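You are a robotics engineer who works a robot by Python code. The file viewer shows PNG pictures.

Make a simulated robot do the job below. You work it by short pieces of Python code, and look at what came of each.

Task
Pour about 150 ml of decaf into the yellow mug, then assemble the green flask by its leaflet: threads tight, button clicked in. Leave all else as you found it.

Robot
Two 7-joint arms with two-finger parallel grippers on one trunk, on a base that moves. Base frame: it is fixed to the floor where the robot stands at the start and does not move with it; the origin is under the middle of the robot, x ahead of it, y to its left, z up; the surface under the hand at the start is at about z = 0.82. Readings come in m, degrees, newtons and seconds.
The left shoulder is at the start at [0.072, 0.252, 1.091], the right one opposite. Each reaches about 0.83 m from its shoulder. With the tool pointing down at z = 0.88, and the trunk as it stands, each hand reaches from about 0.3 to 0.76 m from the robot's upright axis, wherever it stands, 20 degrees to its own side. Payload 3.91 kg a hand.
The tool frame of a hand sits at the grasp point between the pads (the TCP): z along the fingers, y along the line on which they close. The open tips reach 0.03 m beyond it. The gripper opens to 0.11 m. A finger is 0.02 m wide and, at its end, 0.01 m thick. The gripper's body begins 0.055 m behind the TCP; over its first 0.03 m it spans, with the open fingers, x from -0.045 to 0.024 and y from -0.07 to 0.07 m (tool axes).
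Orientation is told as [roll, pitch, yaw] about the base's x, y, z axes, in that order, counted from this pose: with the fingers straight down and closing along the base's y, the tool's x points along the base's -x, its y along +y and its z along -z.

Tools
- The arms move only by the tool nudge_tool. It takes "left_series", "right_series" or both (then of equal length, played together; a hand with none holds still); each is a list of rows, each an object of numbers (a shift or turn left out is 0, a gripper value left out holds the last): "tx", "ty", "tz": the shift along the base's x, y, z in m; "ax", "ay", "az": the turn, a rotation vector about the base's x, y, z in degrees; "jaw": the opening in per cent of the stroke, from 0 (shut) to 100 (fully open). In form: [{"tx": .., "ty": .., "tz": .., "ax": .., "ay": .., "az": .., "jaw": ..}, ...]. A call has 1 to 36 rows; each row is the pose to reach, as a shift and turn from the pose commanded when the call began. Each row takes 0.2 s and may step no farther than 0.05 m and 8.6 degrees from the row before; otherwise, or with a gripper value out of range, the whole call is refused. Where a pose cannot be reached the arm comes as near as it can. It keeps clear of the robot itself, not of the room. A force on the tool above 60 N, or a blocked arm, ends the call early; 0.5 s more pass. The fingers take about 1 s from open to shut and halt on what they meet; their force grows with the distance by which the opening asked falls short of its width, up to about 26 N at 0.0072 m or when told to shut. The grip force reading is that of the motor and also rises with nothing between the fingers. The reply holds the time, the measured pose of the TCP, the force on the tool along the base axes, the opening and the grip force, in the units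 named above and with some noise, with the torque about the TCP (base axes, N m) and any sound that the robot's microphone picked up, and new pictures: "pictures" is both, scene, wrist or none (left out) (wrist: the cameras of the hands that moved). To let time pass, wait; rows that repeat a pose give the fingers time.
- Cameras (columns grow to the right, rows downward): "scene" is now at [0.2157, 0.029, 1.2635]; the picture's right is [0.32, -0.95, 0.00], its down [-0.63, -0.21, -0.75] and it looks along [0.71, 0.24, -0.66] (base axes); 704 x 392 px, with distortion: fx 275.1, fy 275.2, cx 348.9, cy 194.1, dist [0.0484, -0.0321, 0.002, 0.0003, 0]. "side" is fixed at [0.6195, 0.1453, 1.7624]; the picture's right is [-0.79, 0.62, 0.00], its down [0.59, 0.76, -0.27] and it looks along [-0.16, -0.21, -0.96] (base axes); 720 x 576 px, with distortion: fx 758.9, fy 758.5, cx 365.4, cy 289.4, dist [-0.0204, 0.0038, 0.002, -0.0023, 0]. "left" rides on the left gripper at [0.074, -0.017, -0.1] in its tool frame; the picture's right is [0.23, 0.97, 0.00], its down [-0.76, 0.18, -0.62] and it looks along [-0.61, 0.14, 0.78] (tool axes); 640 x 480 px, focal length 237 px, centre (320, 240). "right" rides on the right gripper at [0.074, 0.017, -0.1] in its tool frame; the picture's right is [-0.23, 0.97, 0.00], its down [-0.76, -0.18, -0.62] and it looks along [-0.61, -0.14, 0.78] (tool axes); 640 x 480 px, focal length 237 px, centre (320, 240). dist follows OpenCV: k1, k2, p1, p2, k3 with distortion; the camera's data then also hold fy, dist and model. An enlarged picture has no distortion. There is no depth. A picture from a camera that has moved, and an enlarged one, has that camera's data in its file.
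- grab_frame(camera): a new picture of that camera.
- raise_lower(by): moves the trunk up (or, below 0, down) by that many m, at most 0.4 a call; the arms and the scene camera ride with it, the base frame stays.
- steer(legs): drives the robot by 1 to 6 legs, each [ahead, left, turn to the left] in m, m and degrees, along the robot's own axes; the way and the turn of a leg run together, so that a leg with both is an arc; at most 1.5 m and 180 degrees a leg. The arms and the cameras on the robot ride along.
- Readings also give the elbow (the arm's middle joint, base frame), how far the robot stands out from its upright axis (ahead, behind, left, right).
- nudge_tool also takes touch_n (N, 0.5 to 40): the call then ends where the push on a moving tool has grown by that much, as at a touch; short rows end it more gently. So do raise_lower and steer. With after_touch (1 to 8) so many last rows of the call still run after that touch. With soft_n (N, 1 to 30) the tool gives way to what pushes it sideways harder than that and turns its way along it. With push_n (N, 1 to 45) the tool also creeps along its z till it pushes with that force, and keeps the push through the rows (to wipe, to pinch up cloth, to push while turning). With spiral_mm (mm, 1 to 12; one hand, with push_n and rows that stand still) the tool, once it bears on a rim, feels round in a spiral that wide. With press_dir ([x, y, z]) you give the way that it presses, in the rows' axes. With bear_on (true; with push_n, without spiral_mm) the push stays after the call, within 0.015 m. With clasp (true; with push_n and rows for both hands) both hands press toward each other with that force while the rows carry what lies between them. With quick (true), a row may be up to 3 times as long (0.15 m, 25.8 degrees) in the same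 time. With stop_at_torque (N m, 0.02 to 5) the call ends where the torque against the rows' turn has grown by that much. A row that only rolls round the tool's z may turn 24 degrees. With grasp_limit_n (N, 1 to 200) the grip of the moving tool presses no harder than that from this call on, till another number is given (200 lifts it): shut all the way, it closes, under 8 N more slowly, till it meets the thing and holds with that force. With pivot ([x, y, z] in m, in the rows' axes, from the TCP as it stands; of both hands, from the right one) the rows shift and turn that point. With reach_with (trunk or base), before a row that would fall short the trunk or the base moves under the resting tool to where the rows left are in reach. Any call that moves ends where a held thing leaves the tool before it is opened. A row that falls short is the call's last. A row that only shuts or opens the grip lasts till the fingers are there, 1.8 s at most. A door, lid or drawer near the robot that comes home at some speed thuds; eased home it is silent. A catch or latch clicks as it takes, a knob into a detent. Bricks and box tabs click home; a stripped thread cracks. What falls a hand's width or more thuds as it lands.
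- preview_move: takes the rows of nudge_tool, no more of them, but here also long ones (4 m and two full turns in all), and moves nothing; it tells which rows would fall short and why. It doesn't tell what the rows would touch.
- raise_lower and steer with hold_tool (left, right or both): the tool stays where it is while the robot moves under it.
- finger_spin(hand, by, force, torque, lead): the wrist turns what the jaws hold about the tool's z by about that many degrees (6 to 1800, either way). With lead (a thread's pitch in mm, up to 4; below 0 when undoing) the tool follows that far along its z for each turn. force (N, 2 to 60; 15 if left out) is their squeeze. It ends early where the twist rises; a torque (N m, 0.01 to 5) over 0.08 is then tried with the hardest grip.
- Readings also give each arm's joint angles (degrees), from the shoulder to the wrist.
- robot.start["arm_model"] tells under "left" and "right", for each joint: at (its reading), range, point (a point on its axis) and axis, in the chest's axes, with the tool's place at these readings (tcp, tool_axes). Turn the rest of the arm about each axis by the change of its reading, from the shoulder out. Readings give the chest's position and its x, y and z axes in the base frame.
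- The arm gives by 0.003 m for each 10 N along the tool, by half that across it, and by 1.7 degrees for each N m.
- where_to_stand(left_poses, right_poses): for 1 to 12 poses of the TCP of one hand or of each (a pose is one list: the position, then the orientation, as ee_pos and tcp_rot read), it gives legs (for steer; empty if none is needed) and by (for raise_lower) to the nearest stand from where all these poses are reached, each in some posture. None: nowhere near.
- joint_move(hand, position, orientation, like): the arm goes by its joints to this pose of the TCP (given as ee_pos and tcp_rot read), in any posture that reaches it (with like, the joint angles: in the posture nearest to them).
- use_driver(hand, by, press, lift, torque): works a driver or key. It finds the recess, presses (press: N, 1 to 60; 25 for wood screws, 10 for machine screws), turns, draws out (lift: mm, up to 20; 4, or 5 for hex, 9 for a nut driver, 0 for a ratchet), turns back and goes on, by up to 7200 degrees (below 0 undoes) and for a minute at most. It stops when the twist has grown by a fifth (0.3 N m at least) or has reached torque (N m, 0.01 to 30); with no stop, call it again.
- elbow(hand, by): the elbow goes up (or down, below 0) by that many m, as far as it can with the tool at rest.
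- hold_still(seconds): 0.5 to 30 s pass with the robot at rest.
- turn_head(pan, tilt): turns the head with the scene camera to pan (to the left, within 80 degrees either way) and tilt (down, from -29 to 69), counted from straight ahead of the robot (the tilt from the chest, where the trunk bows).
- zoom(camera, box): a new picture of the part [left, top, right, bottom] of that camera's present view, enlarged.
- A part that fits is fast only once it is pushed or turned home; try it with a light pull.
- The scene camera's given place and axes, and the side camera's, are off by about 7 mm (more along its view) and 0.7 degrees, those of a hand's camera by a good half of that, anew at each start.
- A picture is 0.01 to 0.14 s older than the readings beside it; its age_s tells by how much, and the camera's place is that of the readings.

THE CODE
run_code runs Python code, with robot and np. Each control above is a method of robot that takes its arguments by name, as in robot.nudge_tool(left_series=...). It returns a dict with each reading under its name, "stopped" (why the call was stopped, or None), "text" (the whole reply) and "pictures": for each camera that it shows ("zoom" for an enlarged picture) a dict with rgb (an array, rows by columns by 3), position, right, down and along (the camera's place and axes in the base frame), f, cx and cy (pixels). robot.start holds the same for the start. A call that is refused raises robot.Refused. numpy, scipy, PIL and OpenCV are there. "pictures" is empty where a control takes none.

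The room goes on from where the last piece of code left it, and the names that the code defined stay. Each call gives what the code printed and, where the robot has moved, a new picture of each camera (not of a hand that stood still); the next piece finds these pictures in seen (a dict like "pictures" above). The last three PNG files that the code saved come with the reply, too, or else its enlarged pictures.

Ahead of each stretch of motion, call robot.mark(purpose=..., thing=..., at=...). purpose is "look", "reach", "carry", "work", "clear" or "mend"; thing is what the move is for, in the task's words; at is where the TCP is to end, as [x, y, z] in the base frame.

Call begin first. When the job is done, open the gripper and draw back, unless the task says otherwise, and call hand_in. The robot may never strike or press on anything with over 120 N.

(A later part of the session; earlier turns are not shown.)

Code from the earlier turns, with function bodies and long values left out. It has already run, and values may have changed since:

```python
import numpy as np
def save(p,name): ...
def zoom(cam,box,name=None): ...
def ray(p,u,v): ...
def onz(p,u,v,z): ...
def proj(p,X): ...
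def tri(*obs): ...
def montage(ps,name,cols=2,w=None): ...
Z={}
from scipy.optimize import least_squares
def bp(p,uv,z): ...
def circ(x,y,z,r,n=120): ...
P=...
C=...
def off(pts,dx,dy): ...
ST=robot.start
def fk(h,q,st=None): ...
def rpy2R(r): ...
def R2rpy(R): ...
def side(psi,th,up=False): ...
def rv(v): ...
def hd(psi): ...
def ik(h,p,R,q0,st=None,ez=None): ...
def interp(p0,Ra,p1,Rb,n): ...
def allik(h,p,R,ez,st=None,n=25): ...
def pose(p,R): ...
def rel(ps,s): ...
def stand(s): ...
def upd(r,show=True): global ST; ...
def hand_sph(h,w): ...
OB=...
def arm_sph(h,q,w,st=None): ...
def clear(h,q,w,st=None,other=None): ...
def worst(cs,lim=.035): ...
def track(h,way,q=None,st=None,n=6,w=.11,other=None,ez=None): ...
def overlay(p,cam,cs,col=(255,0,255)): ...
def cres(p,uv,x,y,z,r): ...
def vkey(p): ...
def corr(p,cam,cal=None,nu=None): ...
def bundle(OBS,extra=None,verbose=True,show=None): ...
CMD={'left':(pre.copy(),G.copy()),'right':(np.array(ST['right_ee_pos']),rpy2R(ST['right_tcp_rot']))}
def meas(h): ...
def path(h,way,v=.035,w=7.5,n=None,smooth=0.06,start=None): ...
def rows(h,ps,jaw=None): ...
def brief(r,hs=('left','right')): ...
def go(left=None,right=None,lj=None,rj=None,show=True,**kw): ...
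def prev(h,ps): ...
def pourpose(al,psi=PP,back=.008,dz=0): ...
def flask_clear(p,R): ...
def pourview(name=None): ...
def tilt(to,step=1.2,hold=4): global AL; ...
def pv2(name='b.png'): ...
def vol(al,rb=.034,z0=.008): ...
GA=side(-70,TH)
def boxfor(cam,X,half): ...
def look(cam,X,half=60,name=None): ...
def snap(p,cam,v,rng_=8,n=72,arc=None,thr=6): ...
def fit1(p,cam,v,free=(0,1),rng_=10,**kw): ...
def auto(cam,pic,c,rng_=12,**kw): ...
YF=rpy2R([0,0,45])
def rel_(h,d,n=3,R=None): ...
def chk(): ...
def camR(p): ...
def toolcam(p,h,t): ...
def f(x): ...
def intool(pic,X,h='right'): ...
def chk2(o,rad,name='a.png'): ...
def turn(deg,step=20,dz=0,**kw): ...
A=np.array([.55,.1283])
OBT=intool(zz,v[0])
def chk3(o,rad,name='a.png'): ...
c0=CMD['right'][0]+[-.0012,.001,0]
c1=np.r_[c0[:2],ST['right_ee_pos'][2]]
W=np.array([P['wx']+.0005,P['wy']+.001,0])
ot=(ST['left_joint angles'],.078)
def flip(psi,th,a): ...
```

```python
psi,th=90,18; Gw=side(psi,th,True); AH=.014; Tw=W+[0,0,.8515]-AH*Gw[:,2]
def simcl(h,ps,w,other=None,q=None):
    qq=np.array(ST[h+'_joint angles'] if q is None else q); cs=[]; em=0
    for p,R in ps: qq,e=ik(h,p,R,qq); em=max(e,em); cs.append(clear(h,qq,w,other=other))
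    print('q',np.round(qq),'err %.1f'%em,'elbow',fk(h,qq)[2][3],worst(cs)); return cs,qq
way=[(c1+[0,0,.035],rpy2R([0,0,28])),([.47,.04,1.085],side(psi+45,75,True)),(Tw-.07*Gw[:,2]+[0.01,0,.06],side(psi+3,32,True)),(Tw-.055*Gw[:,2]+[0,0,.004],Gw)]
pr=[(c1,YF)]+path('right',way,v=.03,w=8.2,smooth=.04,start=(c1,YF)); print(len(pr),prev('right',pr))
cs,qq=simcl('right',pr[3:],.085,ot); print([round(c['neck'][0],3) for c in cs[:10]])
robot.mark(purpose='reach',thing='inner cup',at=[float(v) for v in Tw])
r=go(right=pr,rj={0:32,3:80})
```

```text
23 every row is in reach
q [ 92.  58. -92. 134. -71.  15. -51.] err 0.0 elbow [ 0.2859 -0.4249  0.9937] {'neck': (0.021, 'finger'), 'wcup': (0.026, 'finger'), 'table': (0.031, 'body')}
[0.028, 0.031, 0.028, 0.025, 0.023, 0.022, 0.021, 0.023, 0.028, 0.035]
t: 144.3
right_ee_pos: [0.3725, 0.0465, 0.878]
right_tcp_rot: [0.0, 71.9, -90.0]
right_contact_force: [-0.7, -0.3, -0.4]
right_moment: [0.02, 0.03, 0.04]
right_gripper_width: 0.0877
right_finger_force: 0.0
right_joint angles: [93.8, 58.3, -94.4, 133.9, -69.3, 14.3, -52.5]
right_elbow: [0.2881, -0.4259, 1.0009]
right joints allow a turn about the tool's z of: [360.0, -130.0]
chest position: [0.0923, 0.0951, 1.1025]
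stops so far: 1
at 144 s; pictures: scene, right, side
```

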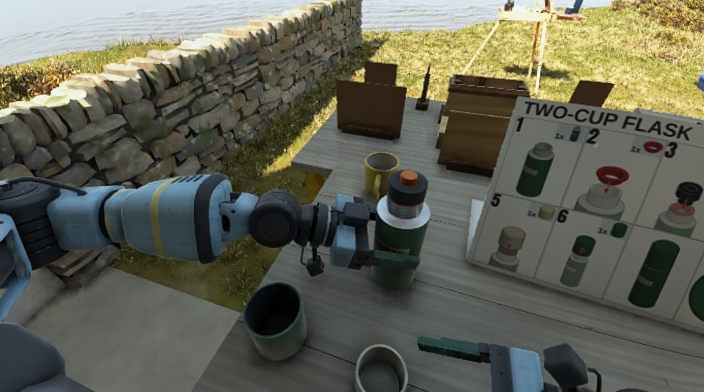

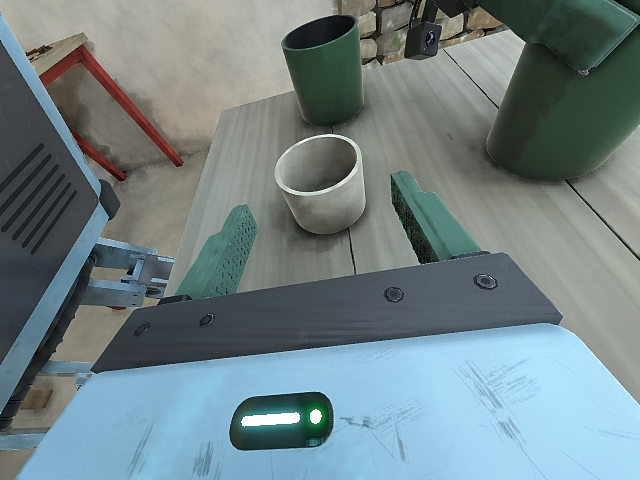

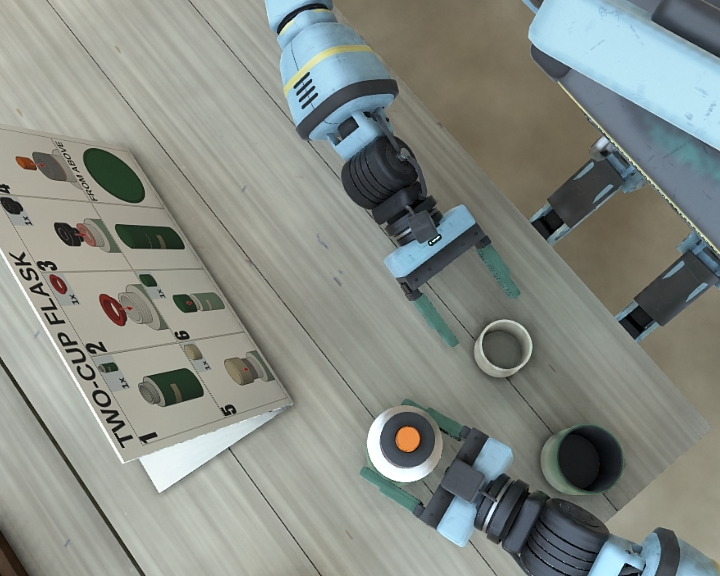

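```python
zz=look('right',W+[0,0,.86],90); v=fit1(zz,'right',[P[k] for k in C['wi']],(0,1,2),10); print(v[::2]); o_=intool(zz,v[0]); print(o_, 'cup rim centre in command frame',CMD['right'][0]+Gw@o_)
zg=look('right',[P['gx'],P['gy'],.88],80); print('green',fit1(zg,'right',[P[k] for k in C['go']],(0,1,2),8)[::2])
cw=CMD['right'][0]+Gw@o_; assert np.linalg.norm(cw[:2]-W[:2])<.004
Tw=np.r_[cw[:2],.8515]-AH*Gw[:,2]
ps=path('right',[(Tw,Gw)],v=.018)
r=go(right=ps+[ps[-1]],rj={-1:0},grasp_limit_n=20)
zz=look('right',W+[0,0,.86],110,'a.png'); v=fit1(zz,'right',[P[k] for k in C['wi']],(0,1,2),10); OW=intool(zz,v[0]); print(v[::2],OW)
zs_=look('side',[*A,1.0],60); zc_=look('scene',[*A,1.01],70,'b.png')
for z_,cam in ((zs_,'side'),(zc_,'scene')): print(cam,fit1(z_,cam,[*A,1.0425,P['brt']],(0,1),8)[::2],fit1(z_,cam,[*A,P['fsz'],P['fR']],(0,1),8)[::2])
```

```text
(array([0.3736, 0.1084, 0.8721, 0.0288]), (24, 0.62))
[0.0136 0.0005 0.0615] cup rim centre in command frame [0.3736 0.1087 0.8707]
green (array([0.3914, 0.2726, 0.8968, 0.0388]), (60, 0.41))
t: 147.0
right_ee_pos: [0.3734, 0.0955, 0.8578]
right_tcp_rot: [-0.2, 71.8, -90.2]
right_contact_force: [-0.2, 0.4, 0.4]
right_moment: [0.0, -0.02, -0.02]
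right_gripper_width: 0.0625
right_finger_force: 18.1
right_joint angles: [113.7, 43.0, -120.3, 130.1, -74.8, -5.7, -41.6]
right_elbow: [0.3685, -0.368, 1.0438]
right joints allow a turn about the tool's z of: [360.0, -140.0]
chest position: [0.0924, 0.0947, 1.1021]
stops so far: 1
(array([0.3733, 0.111 , 0.8707, 0.0288]), (20, 0.63)) [ 0.0172 -0.0008  0.0106]
side (array([0.5503, 0.1279, 1.0425, 0.0102]), (62, 0.19)) (array([0.5501, 0.1278, 0.9783, 0.0383]), (69, 0.45))
scene (array([0.5497, 0.1279, 1.0425, 0.0102]), (55, 0.29)) (array([0.5503, 0.128 , 0.9783, 0.0383]), (54, 0.17))
at 147 s; pictures: scene, right, side, a.png, b.png
```

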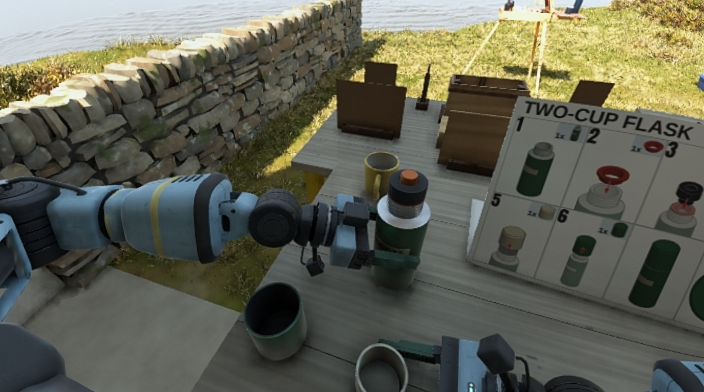

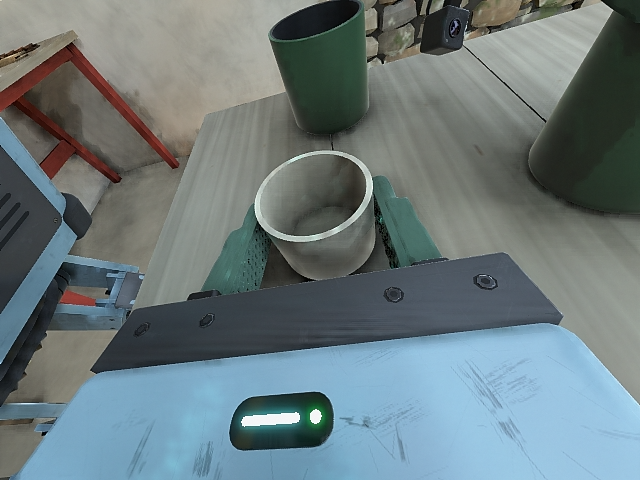

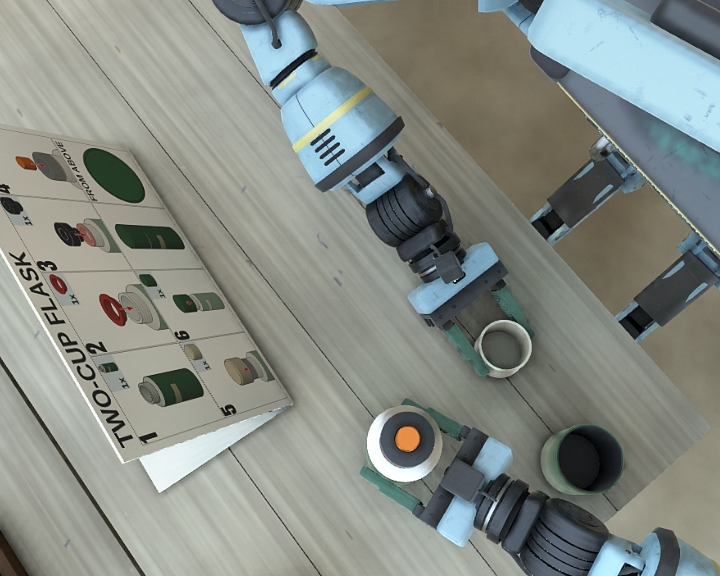

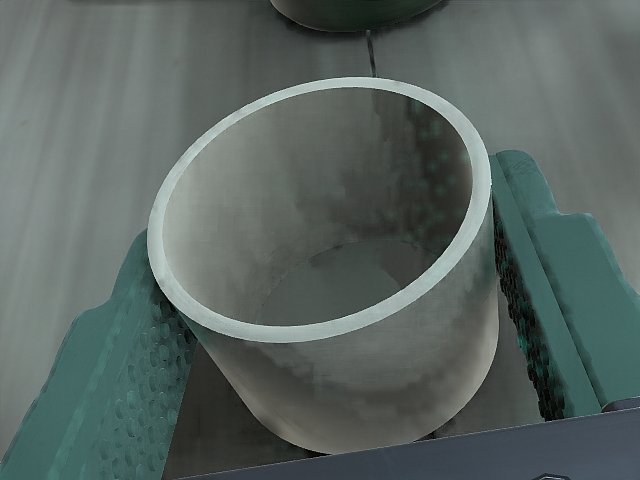

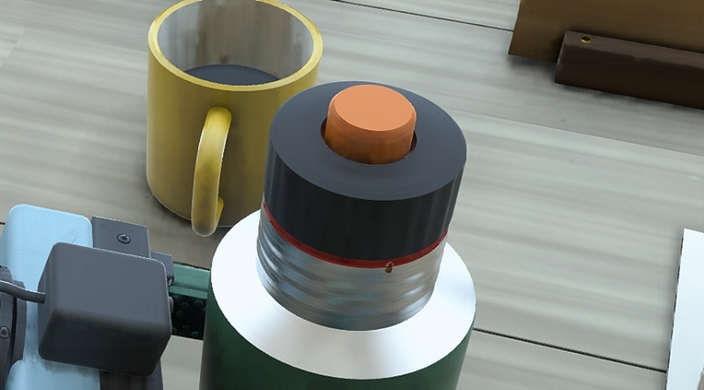

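```python
def fitpts(p,cam,L,x0):
    q=corr(p,cam); s=least_squares(lambda x:np.concatenate([cres(q,pts,*x,r_) for r_,pts in L]),x0,x_scale=1e-3); return s.x,np.round(s.fun,1)
v=fitpts(zz,'right',[(P['wro'],[(356,77),(148,243),(285,343),(491,185)]),(P['wri'],[(356,87),(162,243),(285,327),(473,180)])],[.373,.111,.868]); OW=intool(zz,v[0]); print(v,OW)
A=np.array([.5502,.128]); del OB['wcup']
Gd=flip(84,th,180); rim=np.r_[A+[.0015,.0015],1.058]; Td=rim-Gd@OW; print(Td)
way=[(Tw+[0.005,-.008,.06],flip(90,th,5)),([.42,.06,1.0],flip(89,th,60)),([.455,.06,1.07],flip(87,th,130)),(Td+[-.035,-.022,.022],flip(85,th,175)),(Td+[0,0,.012],Gd),(Td,Gd)]
pr=path('right',way,v=.03,w=8.2,smooth=.025); print(len(pr),prev('right',pr))
cs,qq=simcl('right',pr,.063,ot)
print([(round(float(np.hypot(*((p+R@OW)[:2]-A))),3),round(float((p+R@OW)[2]),3)) for p,R in pr[-10:]])
```

```text
(array([0.3738, 0.1145, 0.87  ]), array([-0.3,  1.3, -0. ,  0.5, -0.5, -0.9, -0.6, -0.1])) [ 0.0176 -0.0002  0.0142]
[0.5495 0.1107 1.0704]
26 every row is in reach
q [106.  38. -86. 105.  37.  26.  43.] err 0.0 elbow [ 0.3819 -0.3391  1.0251] {'flask': (0.033, 'cam'), 'neck': (0.023, 'finger'), 'table': (0.02, 'body')}
[(0.101, 1.054), (0.097, 1.06), (0.089, 1.064), (0.078, 1.067), (0.068, 1.07), (0.057, 1.074), (0.046, 1.077), (0.024, 1.075), (0.005, 1.066), (0.002, 1.058)]
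at 147 s; pictures: scene, side
```

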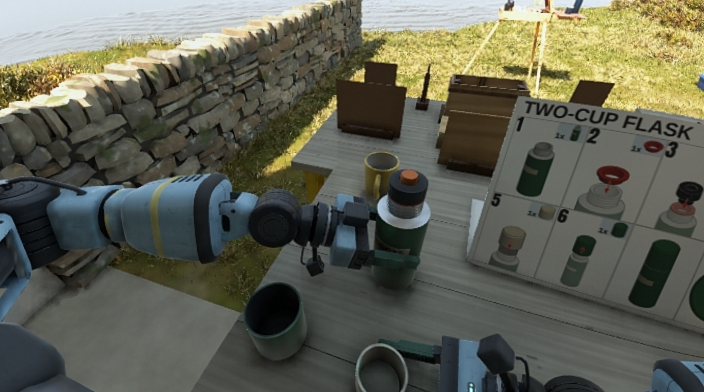

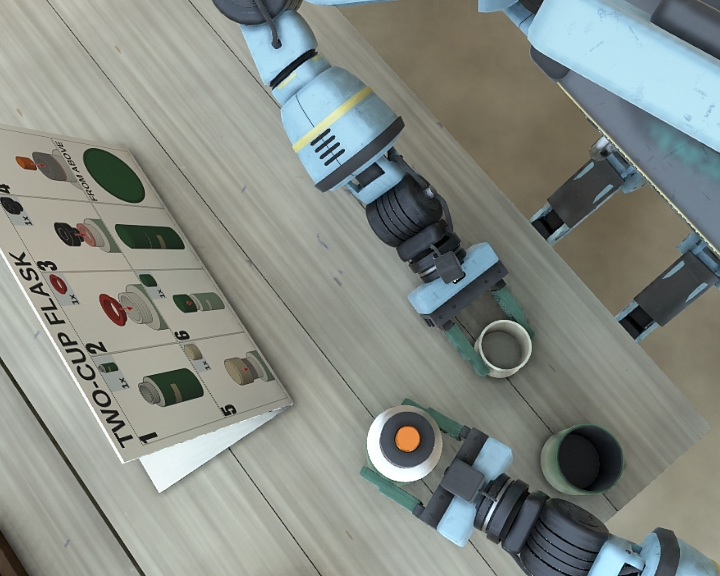

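```python
robot.mark(purpose='carry',thing='inner cup',at=[float(Td[0]),float(Td[1]),1.012])
r=go(right=pr)
p,R=meas('right'); cr=p+R@OW; print(cr)
zr=look('right',[*A,1.045],120); zs_=look('side',[*A,1.06],70); zc_=look('scene',[*A,1.05],90)
cs_=[[*cr,P['wro']],[cr[0],cr[1],cr[2]+.0487,P['wro']-.002],[*A,1.032,P['sro']],[*A,P['fsz'],P['fR']]]
montage([overlay(zr,'right',cs_),overlay(zs_,'side',cs_),overlay(zc_,'scene',cs_)],'a.png')
```

```text
t: 152.8
right_ee_pos: [0.5484, 0.11, 1.0724]
right_tcp_rot: [-180.0, -71.9, -96.3]
right_contact_force: [0.0, 0.2, -0.4]
right_moment: [-0.05, -0.02, -0.01]
right_gripper_width: 0.0625
right_finger_force: 18.2
right_joint angles: [104.1, 38.1, -82.6, 105.4, 33.7, 24.4, 46.2]
right_elbow: [0.3794, -0.3384, 1.0176]
right joints allow a turn about the tool's z of: [150.0, -300.0]
chest position: [0.0925, 0.0947, 1.1017]
stops so far: 1
[0.5507 0.1288 1.06  ]
at 153 s; pictures: scene, right, side, a.png
```

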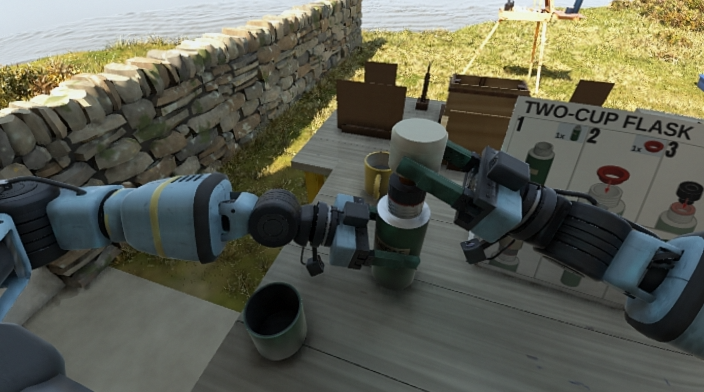

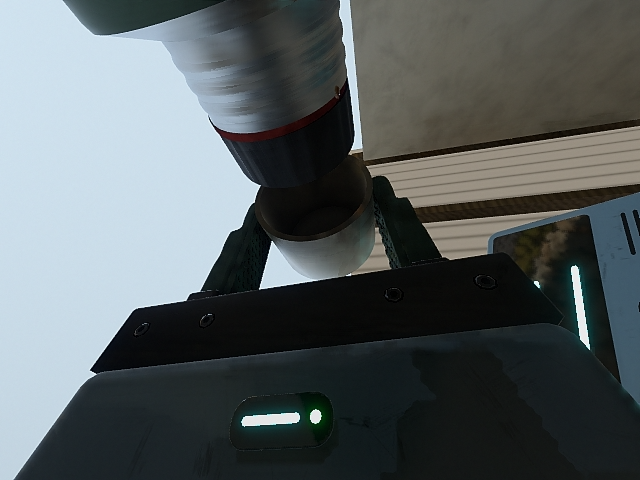

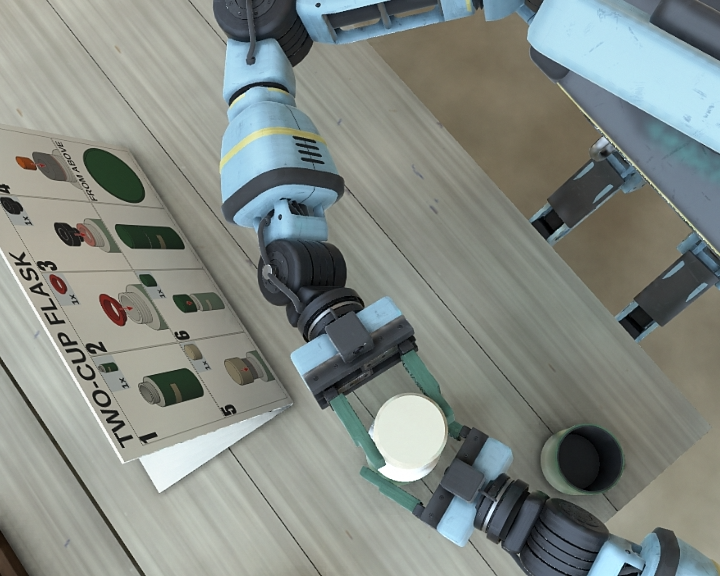

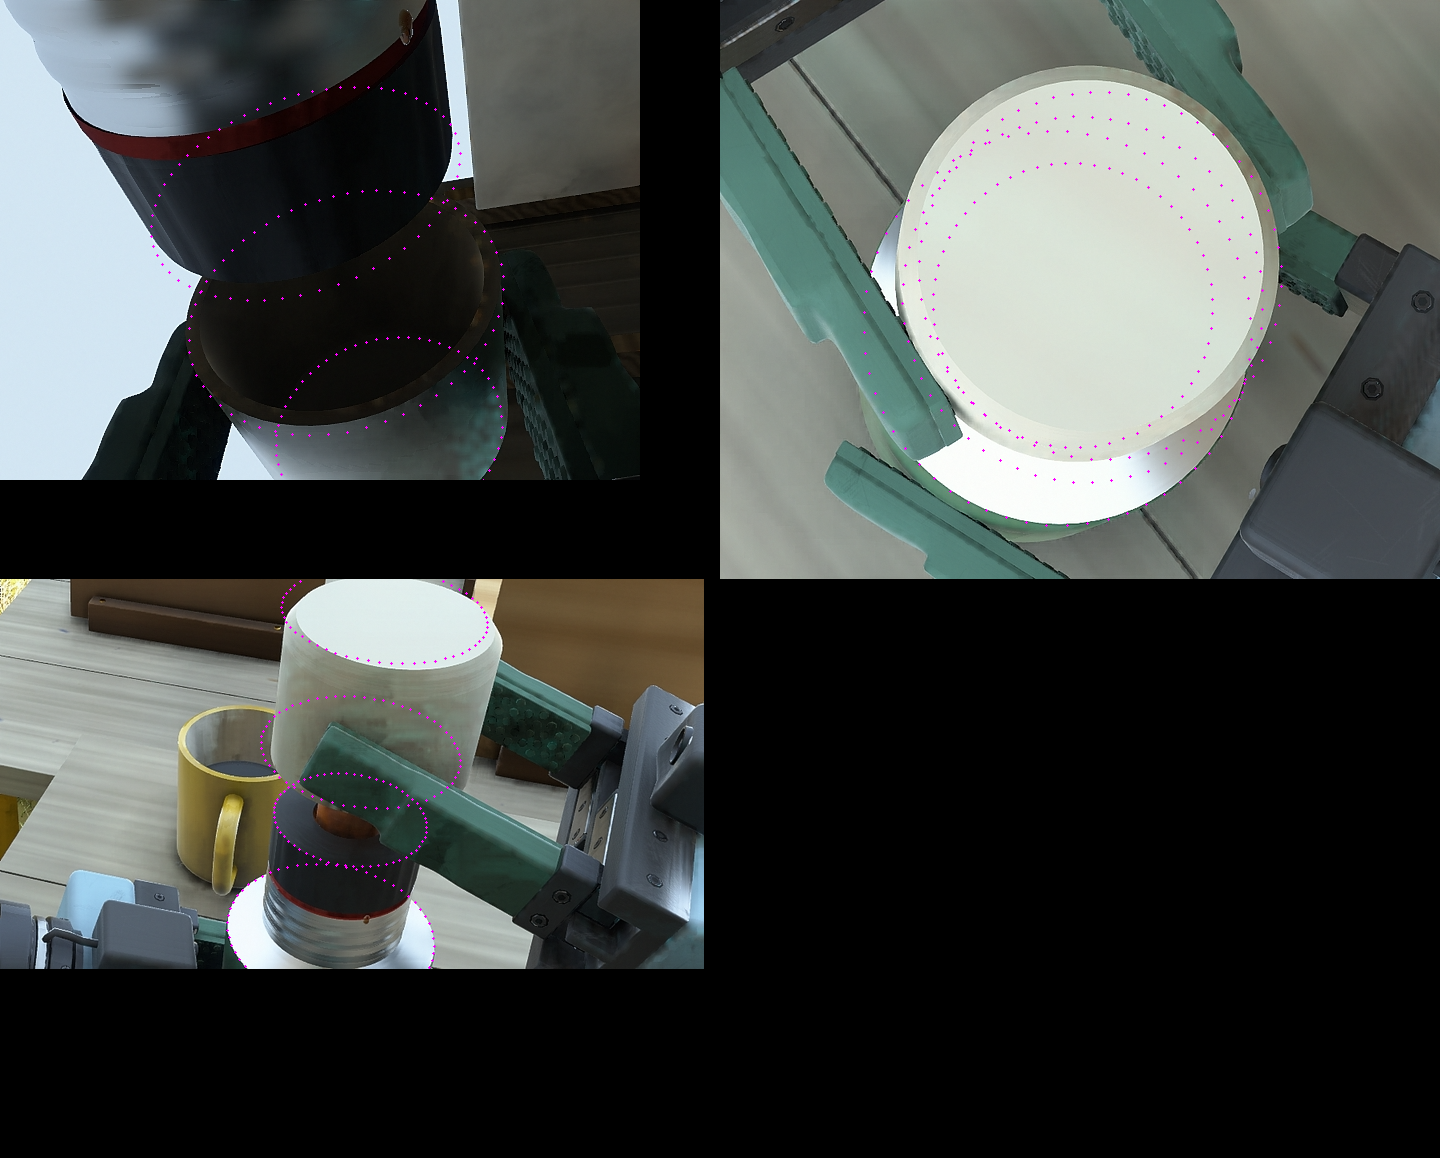

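```python
def fit2(L,x0):
    s=least_squares(lambda x:np.concatenate([cres(corr(p,cam),pts,*x) for p,cam,pts in L]),x0,x_scale=1e-3); return s.x,np.round(s.fun,1)
vt=fit2([(zs_,'side',off([(1091,80),(1264,255),(918,258),(1090,432)],720,0)),(zc_,'scene',off([(296,612),(494,630),(405,664)],0,579))],[.551,.126,1.107,.029]); print(vt)
d=A-vt[0][:2]; print(d); assert np.linalg.norm(d)<.006
WT=vt[0].copy(); c0=CMD['right'][0]+np.r_[d,0]
ps=[(c0-[0,0,.005]-np.r_[d*.4,0],Gd),(c0-[0,0,.013],Gd),(c0-[0,0,.019],Gd)]
r=go(right=ps)
zs_=look('side',[*A,1.06],70); zc_=look('scene',[*A,1.055],90); zr=look('right',[*A,1.035],120)
v=fit1(zs_,'side',[*A,WT[2]-.019,WT[3]],(0,1),6); print(v[::2]); print(fit1(zc_,'scene',v[0],(1,2),6)[::2])
montage([zr,overlay(zs_,'side',[v[0]]),zc_],'a.png')
```

```text
(array([0.5499, 0.1255, 1.1087, 0.0287]), array([-0.5,  0.4,  0.3, -0.3, -0.1,  0.3,  0. ]))
[0.0003 0.0025]
t: 153.8
right_ee_pos: [0.5484, 0.1122, 1.053]
right_tcp_rot: [-179.8, -71.8, -96.5]
right_contact_force: [0.6, -0.6, -0.3]
right_moment: [0.01, 0.0, 0.0]
right_gripper_width: 0.0625
right_finger_force: 17.4
right_joint angles: [101.8, 37.5, -82.9, 104.4, 32.7, 25.6, 44.7]
right_elbow: [0.3793, -0.3363, 1.0028]
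right joints allow a turn about the tool's z of: [150.0, -300.0]
chest position: [0.0925, 0.0947, 1.1017]
stops so far: 1
(array([0.5496, 0.1273, 1.0897, 0.0287]), (62, 0.17))
(array([0.5496, 0.1273, 1.0879, 0.0287]), (64, 0.14))
at 154 s; pictures: scene, right, side, a.png
```

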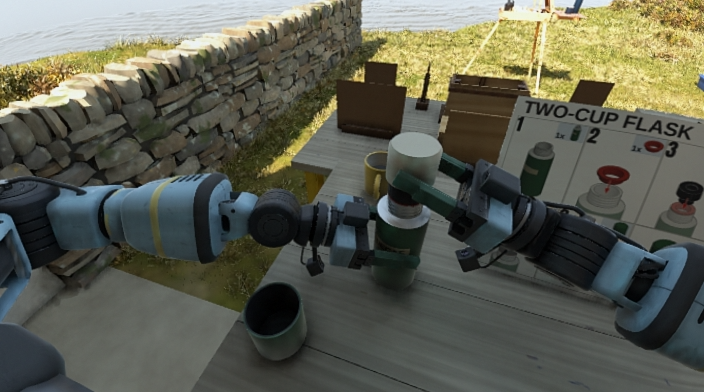

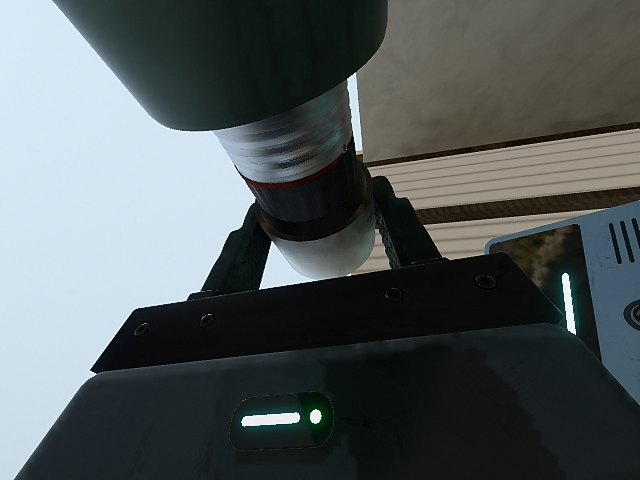

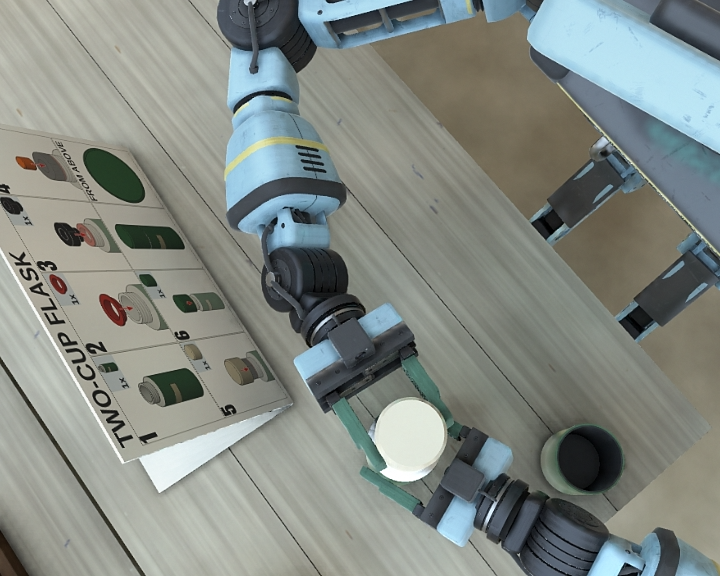

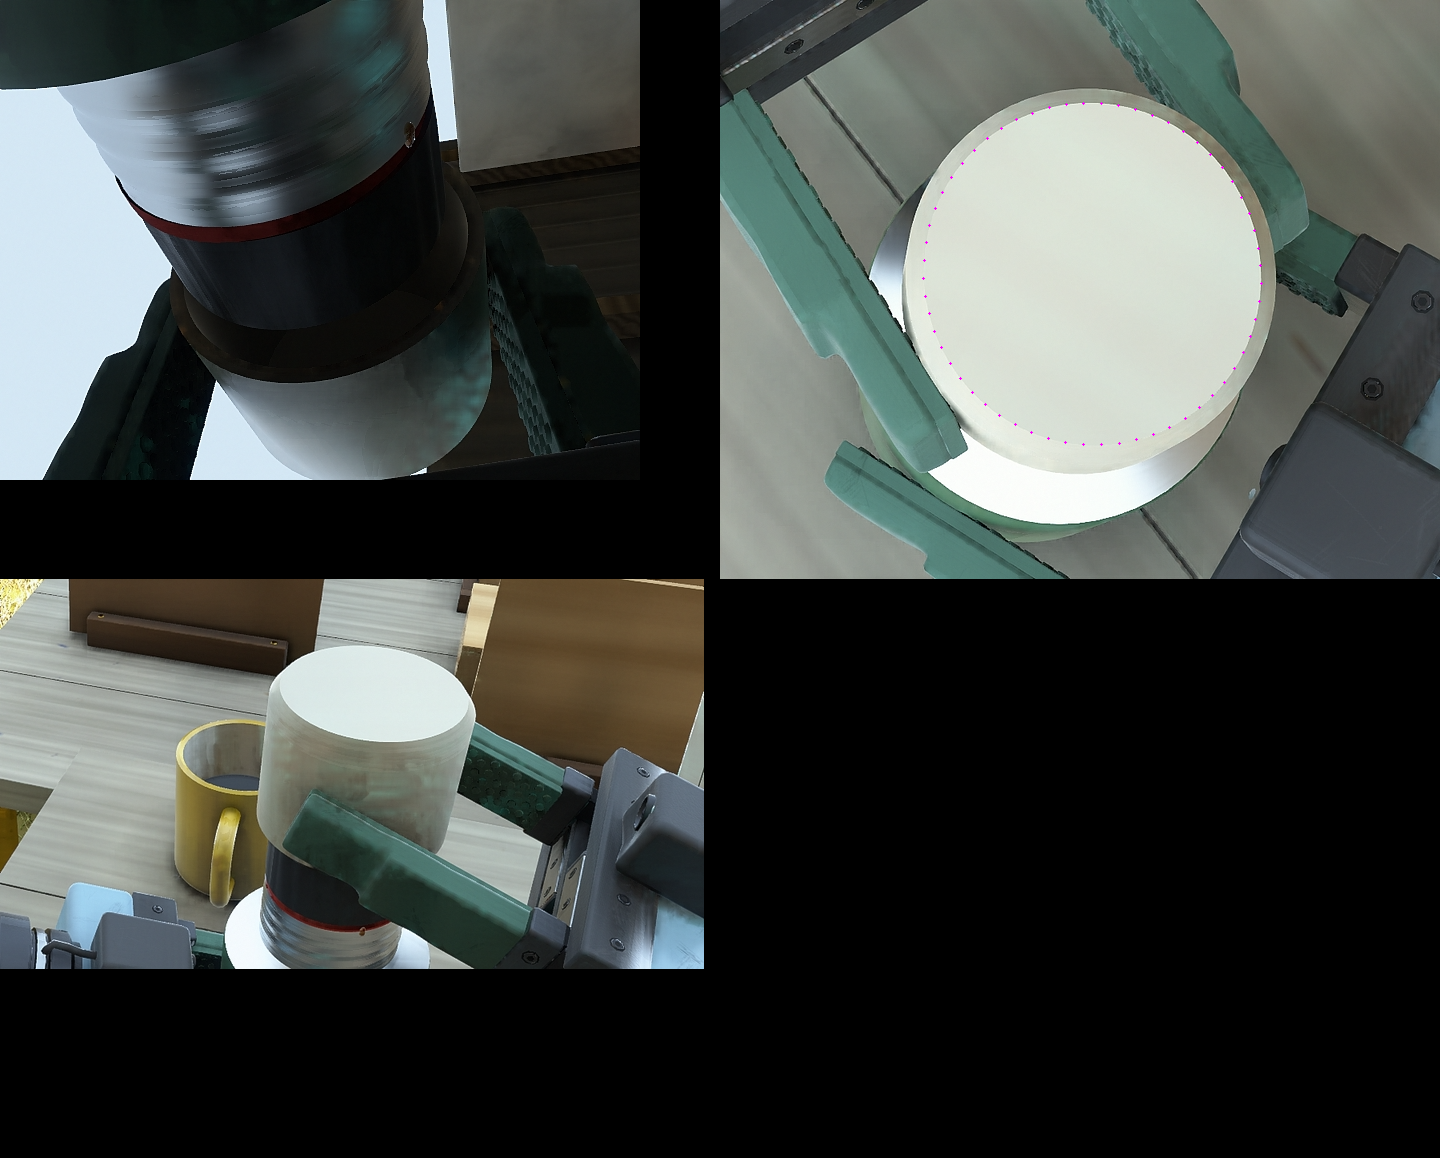

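```python
c0=CMD['right'][0]+[.0005,.0006,0]
ps=[(c0-[0,0,d],Gd) for d in list(np.arange(.004,.037,.004))+[.039,.042,.044,.046,.048]]
simcl('right',ps,.063,(ST['left_joint angles'],.077))
r=go(right=ps,touch_n=5,show=('left','right'))
def cuptop(z0,rad,name='a.png',xy=None):
    xy=A if xy is None else xy
    zs_=look('side',[*A,1.06],70); zc_=look('scene',[*A,z0-.035],95)
    v=fit1(zs_,'side',[*xy,z0,rad],(0,1),12); print('side',v[::2]); v2=fit1(zc_,'scene',v[0],(1,2),10); print('scene',v2[::2],'shoulder',fit1(zc_,'scene',[*A,P['fsz'],P['fR']],(0,1),5)[::2])
    montage([overlay(zs_,'side',[v[0]]),overlay(zc_,'scene',[v2[0]])],name); return v2[0]
cuptop(ST['right_ee_pos'][2]+.035,WT[3])
```

```text
q [ 97.  36. -85. 101.  31.  30.  42.] err 0.0 elbow [ 0.3744 -0.3291  0.9815] {'flask': (0.007, 'finger'), 'neck': (0.003, 'finger'), 'otherarm': (0.029, 'cam')}
t: 157.1
left_ee_pos: [0.5498, 0.1356, 0.9169]
left_tcp_rot: [0.8, -74.1, -70.9]
left_contact_force: [-0.5, 0.3, -2.8]
left_moment: [0.07, -0.08, 0.01]
left_gripper_width: 0.0771
left_finger_force: 22.8
left_joint angles: [101.8, 48.3, -89.2, 114.0, 94.7, -9.7, -22.3]
left_elbow: [0.3415, 0.5751, 1.0141]
right_ee_pos: [0.5504, 0.1134, 1.0117]
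right_tcp_rot: [-179.9, -71.8, -96.5]
right_contact_force: [0.0, -0.2, 1.4]
right_moment: [0.03, 0.04, -0.01]
right_gripper_width: 0.0625
right_finger_force: 18.1
right_joint angles: [97.4, 36.4, -83.8, 101.4, 30.5, 29.0, 42.3]
right_elbow: [0.3741, -0.3276, 0.9811]
right joints allow a turn about the tool's z of: [150.0, -290.0]
chest position: [0.0925, 0.0947, 1.1016]
stops so far: 1
stopped in row 14 (right hand): the force on the tool changed by as much as was asked; the commanded pose now lies on the row's line, as far along as the tool got
side (array([0.5503, 0.1281, 1.0467, 0.0287]), (58, 0.14))
scene (array([0.5503, 0.1283, 1.046 , 0.0287]), (67, 0.16)) shoulder (array([0.5502, 0.1281, 0.9783, 0.0383]), (35, 0.12))
at 157 s; pictures: scene, right, side, a.png
```

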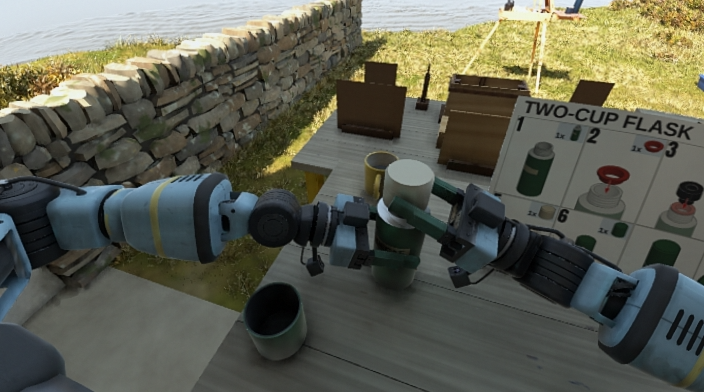

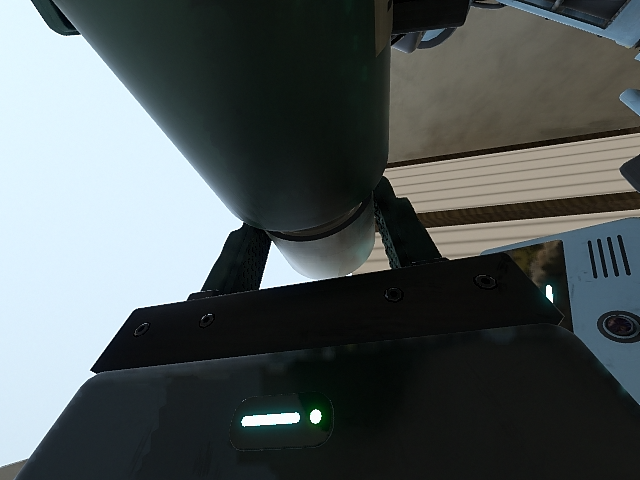

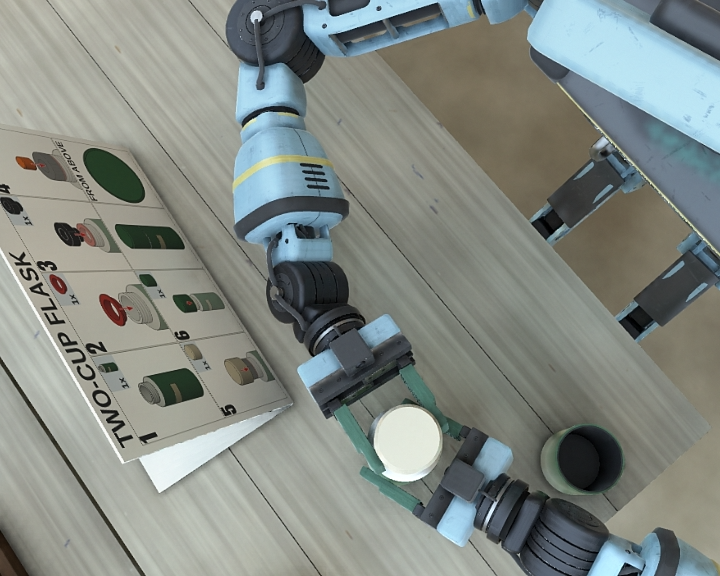

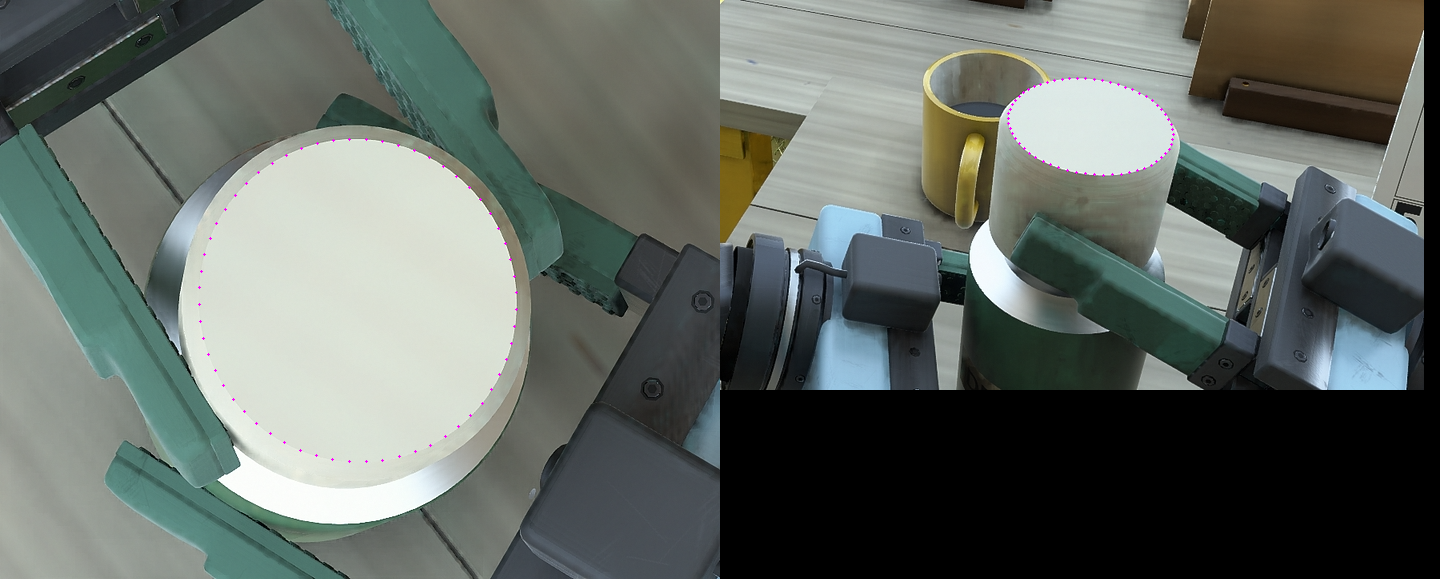

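```python
c1=np.r_[c0[:2],ST['right_ee_pos'][2]-.001]; CMD['right']=(c1,Gd)
robot.mark(purpose='work',thing='inner cup',at=[float(v) for v in c1])
r=go(right=[(c1-[0,0,d],Gd) for d in (.001,.002,.0027,.0027)])
cuptop(1.046,WT[3])
OB['flask']=[*A,.0385,.982]; OB['neck']=[*A,.032,1.047]; OB['gcup']=[P['gx'],P['gy'],.039,.897]
GC=np.array([P['gx']+.0007,P['gy']+.002,0]); gth=8; gps=-78; Gg=side(gps,gth,True); AG=.008; Tgc=GC+[0,0,.868]-AG*Gg[:,2]
pL=np.array(ST['left_ee_pos'])
for sg in (1,-1):
    print('sg',sg)
    q1=track('left',[(pL-.075*GA[:,2]+[0,0,.01],GA),([.475,.30,.985],side(-72,14)@rv([0,0,sg*60])),([.41,.36,.96],side(-76,11)@rv([0,0,sg*130])),(Tgc-.08*Gg[:,2],Gg),(Tgc,Gg)],n=8)
    Gf=flip(-70,gth,180); Tf=np.r_[A,1.012]-AG*Gf[:,2]
    track('left',[(Tgc+[0,0,.06],Gg),([.43,.27,1.02],flip(-76,gth,-sg*70)),([.48,.22,1.09],flip(-72,gth,-sg*140)),(Tf+[0,0,.09],Gf),(Tf,Gf),(np.r_[A,.94]-AG*side(-70,10)[:,2],side(-70,10))],q=q1,n=8,w=.078)
```

```text
t: 157.9
right_ee_pos: [0.5504, 0.1135, 1.0115]
right_tcp_rot: [-179.7, -71.5, -96.5]
right_contact_force: [0.8, -0.7, 5.5]
right_moment: [0.09, 0.02, -0.01]
right_gripper_width: 0.0625
right_finger_force: 18.3
right_joint angles: [97.2, 36.2, -83.7, 101.1, 30.5, 29.3, 42.2]
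right_elbow: [0.3703, -0.3297, 0.9848]
right joints allow a turn about the tool's z of: [150.0, -290.0]
chest position: [0.0922, 0.0947, 1.1017]
stops so far: 1
side (array([0.5502, 0.128 , 1.046 , 0.0287]), (62, 0.19))
scene (array([0.5502, 0.1281, 1.046 , 0.0287]), (66, 0.25)) shoulder (array([0.5501, 0.128 , 0.9783, 0.0383]), (36, 0.25))
sg 1
[0.525 0.203 0.948] [ 95.  61. -78. 121. 111. -17. -38.] err 0.0 elb [0.28 0.62 1.02] {'flask': (0.013, 'finger'), 'neck': (0.02, 'finger'), 'gcup': (0.021, 'cam'), 'table': (0.024, 'cam')}
[0.475 0.3   0.985] [  68.   79.  -45.  127.  141.  -31. -125.] err 0.0 elb [0.18 0.67 1.04] {'gcup': (0.026, 'finger')}
[0.41 0.36 0.96] [  34.   19.   31.  128.  106.  -99. -172.] err 0.0 elb [0.15 0.47 0.78] {'gcup': (0.023, 'finger')}
[0.373 0.355 0.88 ] [  37.   13.   34.  144.  101. -115. -172.] err 108.5 elb [0.17 0.44 0.78] {'gcup': (0.034, 'finger'), 'table': (0.001, 'forearm')}
[0.39  0.278 0.869] [  41.   77.  -45.  129.  -17.   29. -112.] err 109.3 elb [0.15 0.67 1.  ] {'gcup': (0.006, 'finger'), 'table': (0.011, 'body')}
[0.39  0.278 0.929] [  45.   84.  -42.  135.  -14.   27. -106.] err 0.0 elb [0.15 0.68 1.04] {'gcup': (-0.002, 'finger'), 'table': (0.018, 'body')}
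[0.43 0.27 1.02] [ 72.  79. -51. 130. -15.  35. -17.] err 0.0 elb [0.18 0.67 1.04] {'gcup': (0.027, 'finger')}
[0.48 0.22 1.09] [ 97.  69. -67. 128.  -4.  19.  49.] err 0.0 elb [0.25 0.65 1.04] {}
[0.547 0.135 1.101] [106.  50. -76. 119.  12.   2.  72.] err 0.0 elb [0.34 0.58 1.04] {}
[0.547 0.135 1.011] [ 88.  48. -70. 116.   6.   7.  63.] err 0.0 elb [0.32 0.57 0.97] {'flask': (0.021, 'finger'), 'neck': (0.006, 'finger')}
[0.548 0.135 0.941] [109.  49. -97. 115.   7.   2.  69.] err 0.0 elb [0.34 0.58 1.04] {'flask': (-0.0, 'finger'), 'neck': (0.006, 'finger'), 'gcup': (0.035, 'cam'), 'table': (0.032, 'cam')}
sg -1
[0.525 0.203 0.948] [ 95.  61. -78. 121. 111. -17. -38.] err 0.0 elb [0.28 0.62 1.02] {'flask': (0.013, 'finger'), 'neck': (0.02, 'finger'), 'gcup': (0.021, 'cam'), 'table': (0.024, 'cam')}
[0.475 0.3   0.985] [ 91.  81. -71. 127. 150. -28. -14.] err 0.0 elb [0.18 0.67 1.06] {'gcup': (0.017, 'cam')}
[0.41 0.36 0.96] [ 156.   99. -141.  128.  159.  -43.   38.] err 0.2 elb [0.09 0.68 1.05] {'gcup': (0.017, 'finger')}
[0.373 0.355 0.88 ] [ 145.   99. -147.  128.  164.  -42.   68.] err 9.8 elb [0.08 0.68 1.05] {'gcup': (0.025, 'finger')}
[0.39  0.278 0.869] [ 33.  76. -37. 129. 157. -30.  73.] err 24.3 elb [0.14 0.66 0.99] {'gcup': (0.014, 'finger'), 'table': (0.011, 'body')}
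[0.39  0.278 0.929] [ 36.  82. -32. 135. 162. -27.  78.] err 0.0 elb [0.14 0.67 1.03] {'gcup': (-0.002, 'finger'), 'table': (0.018, 'body')}
[0.43 0.27 1.02] [ 38.  78. -17. 140. 145. -18.  40.] err 0.0 elb [0.15 0.67 1.02] {'gcup': (0.024, 'finger')}
[0.48 0.22 1.09] [ 67.  61. -34. 135. 103. -16.  17.] err 0.0 elb [0.24 0.63 0.97] {}
[0.547 0.135 1.101] [ 81.  39. -44. 119.  91. -22. -18.] err 0.0 elb [0.33 0.54 0.94] {'neck': (0.028, 'finger')}
[0.547 0.135 1.011] [ 66.  36. -40. 116. 103. -23. -44.] err 0.0 elb [0.29 0.53 0.88] {'flask': (0.021, 'finger'), 'neck': (0.006, 'finger'), 'gcup': (0.027, 'forearm')}
[0.548 0.135 0.941] [ 72.  41. -50. 115.  86. -29. -26.] err 0.0 elb [0.3  0.55 0.9 ] {'flask': (-0.0, 'finger'), 'neck': (0.006, 'finger'), 'gcup': (0.03, 'forearm'), 'table': (0.032, 'cam')}
at 158 s; pictures: scene, side, a.png
```

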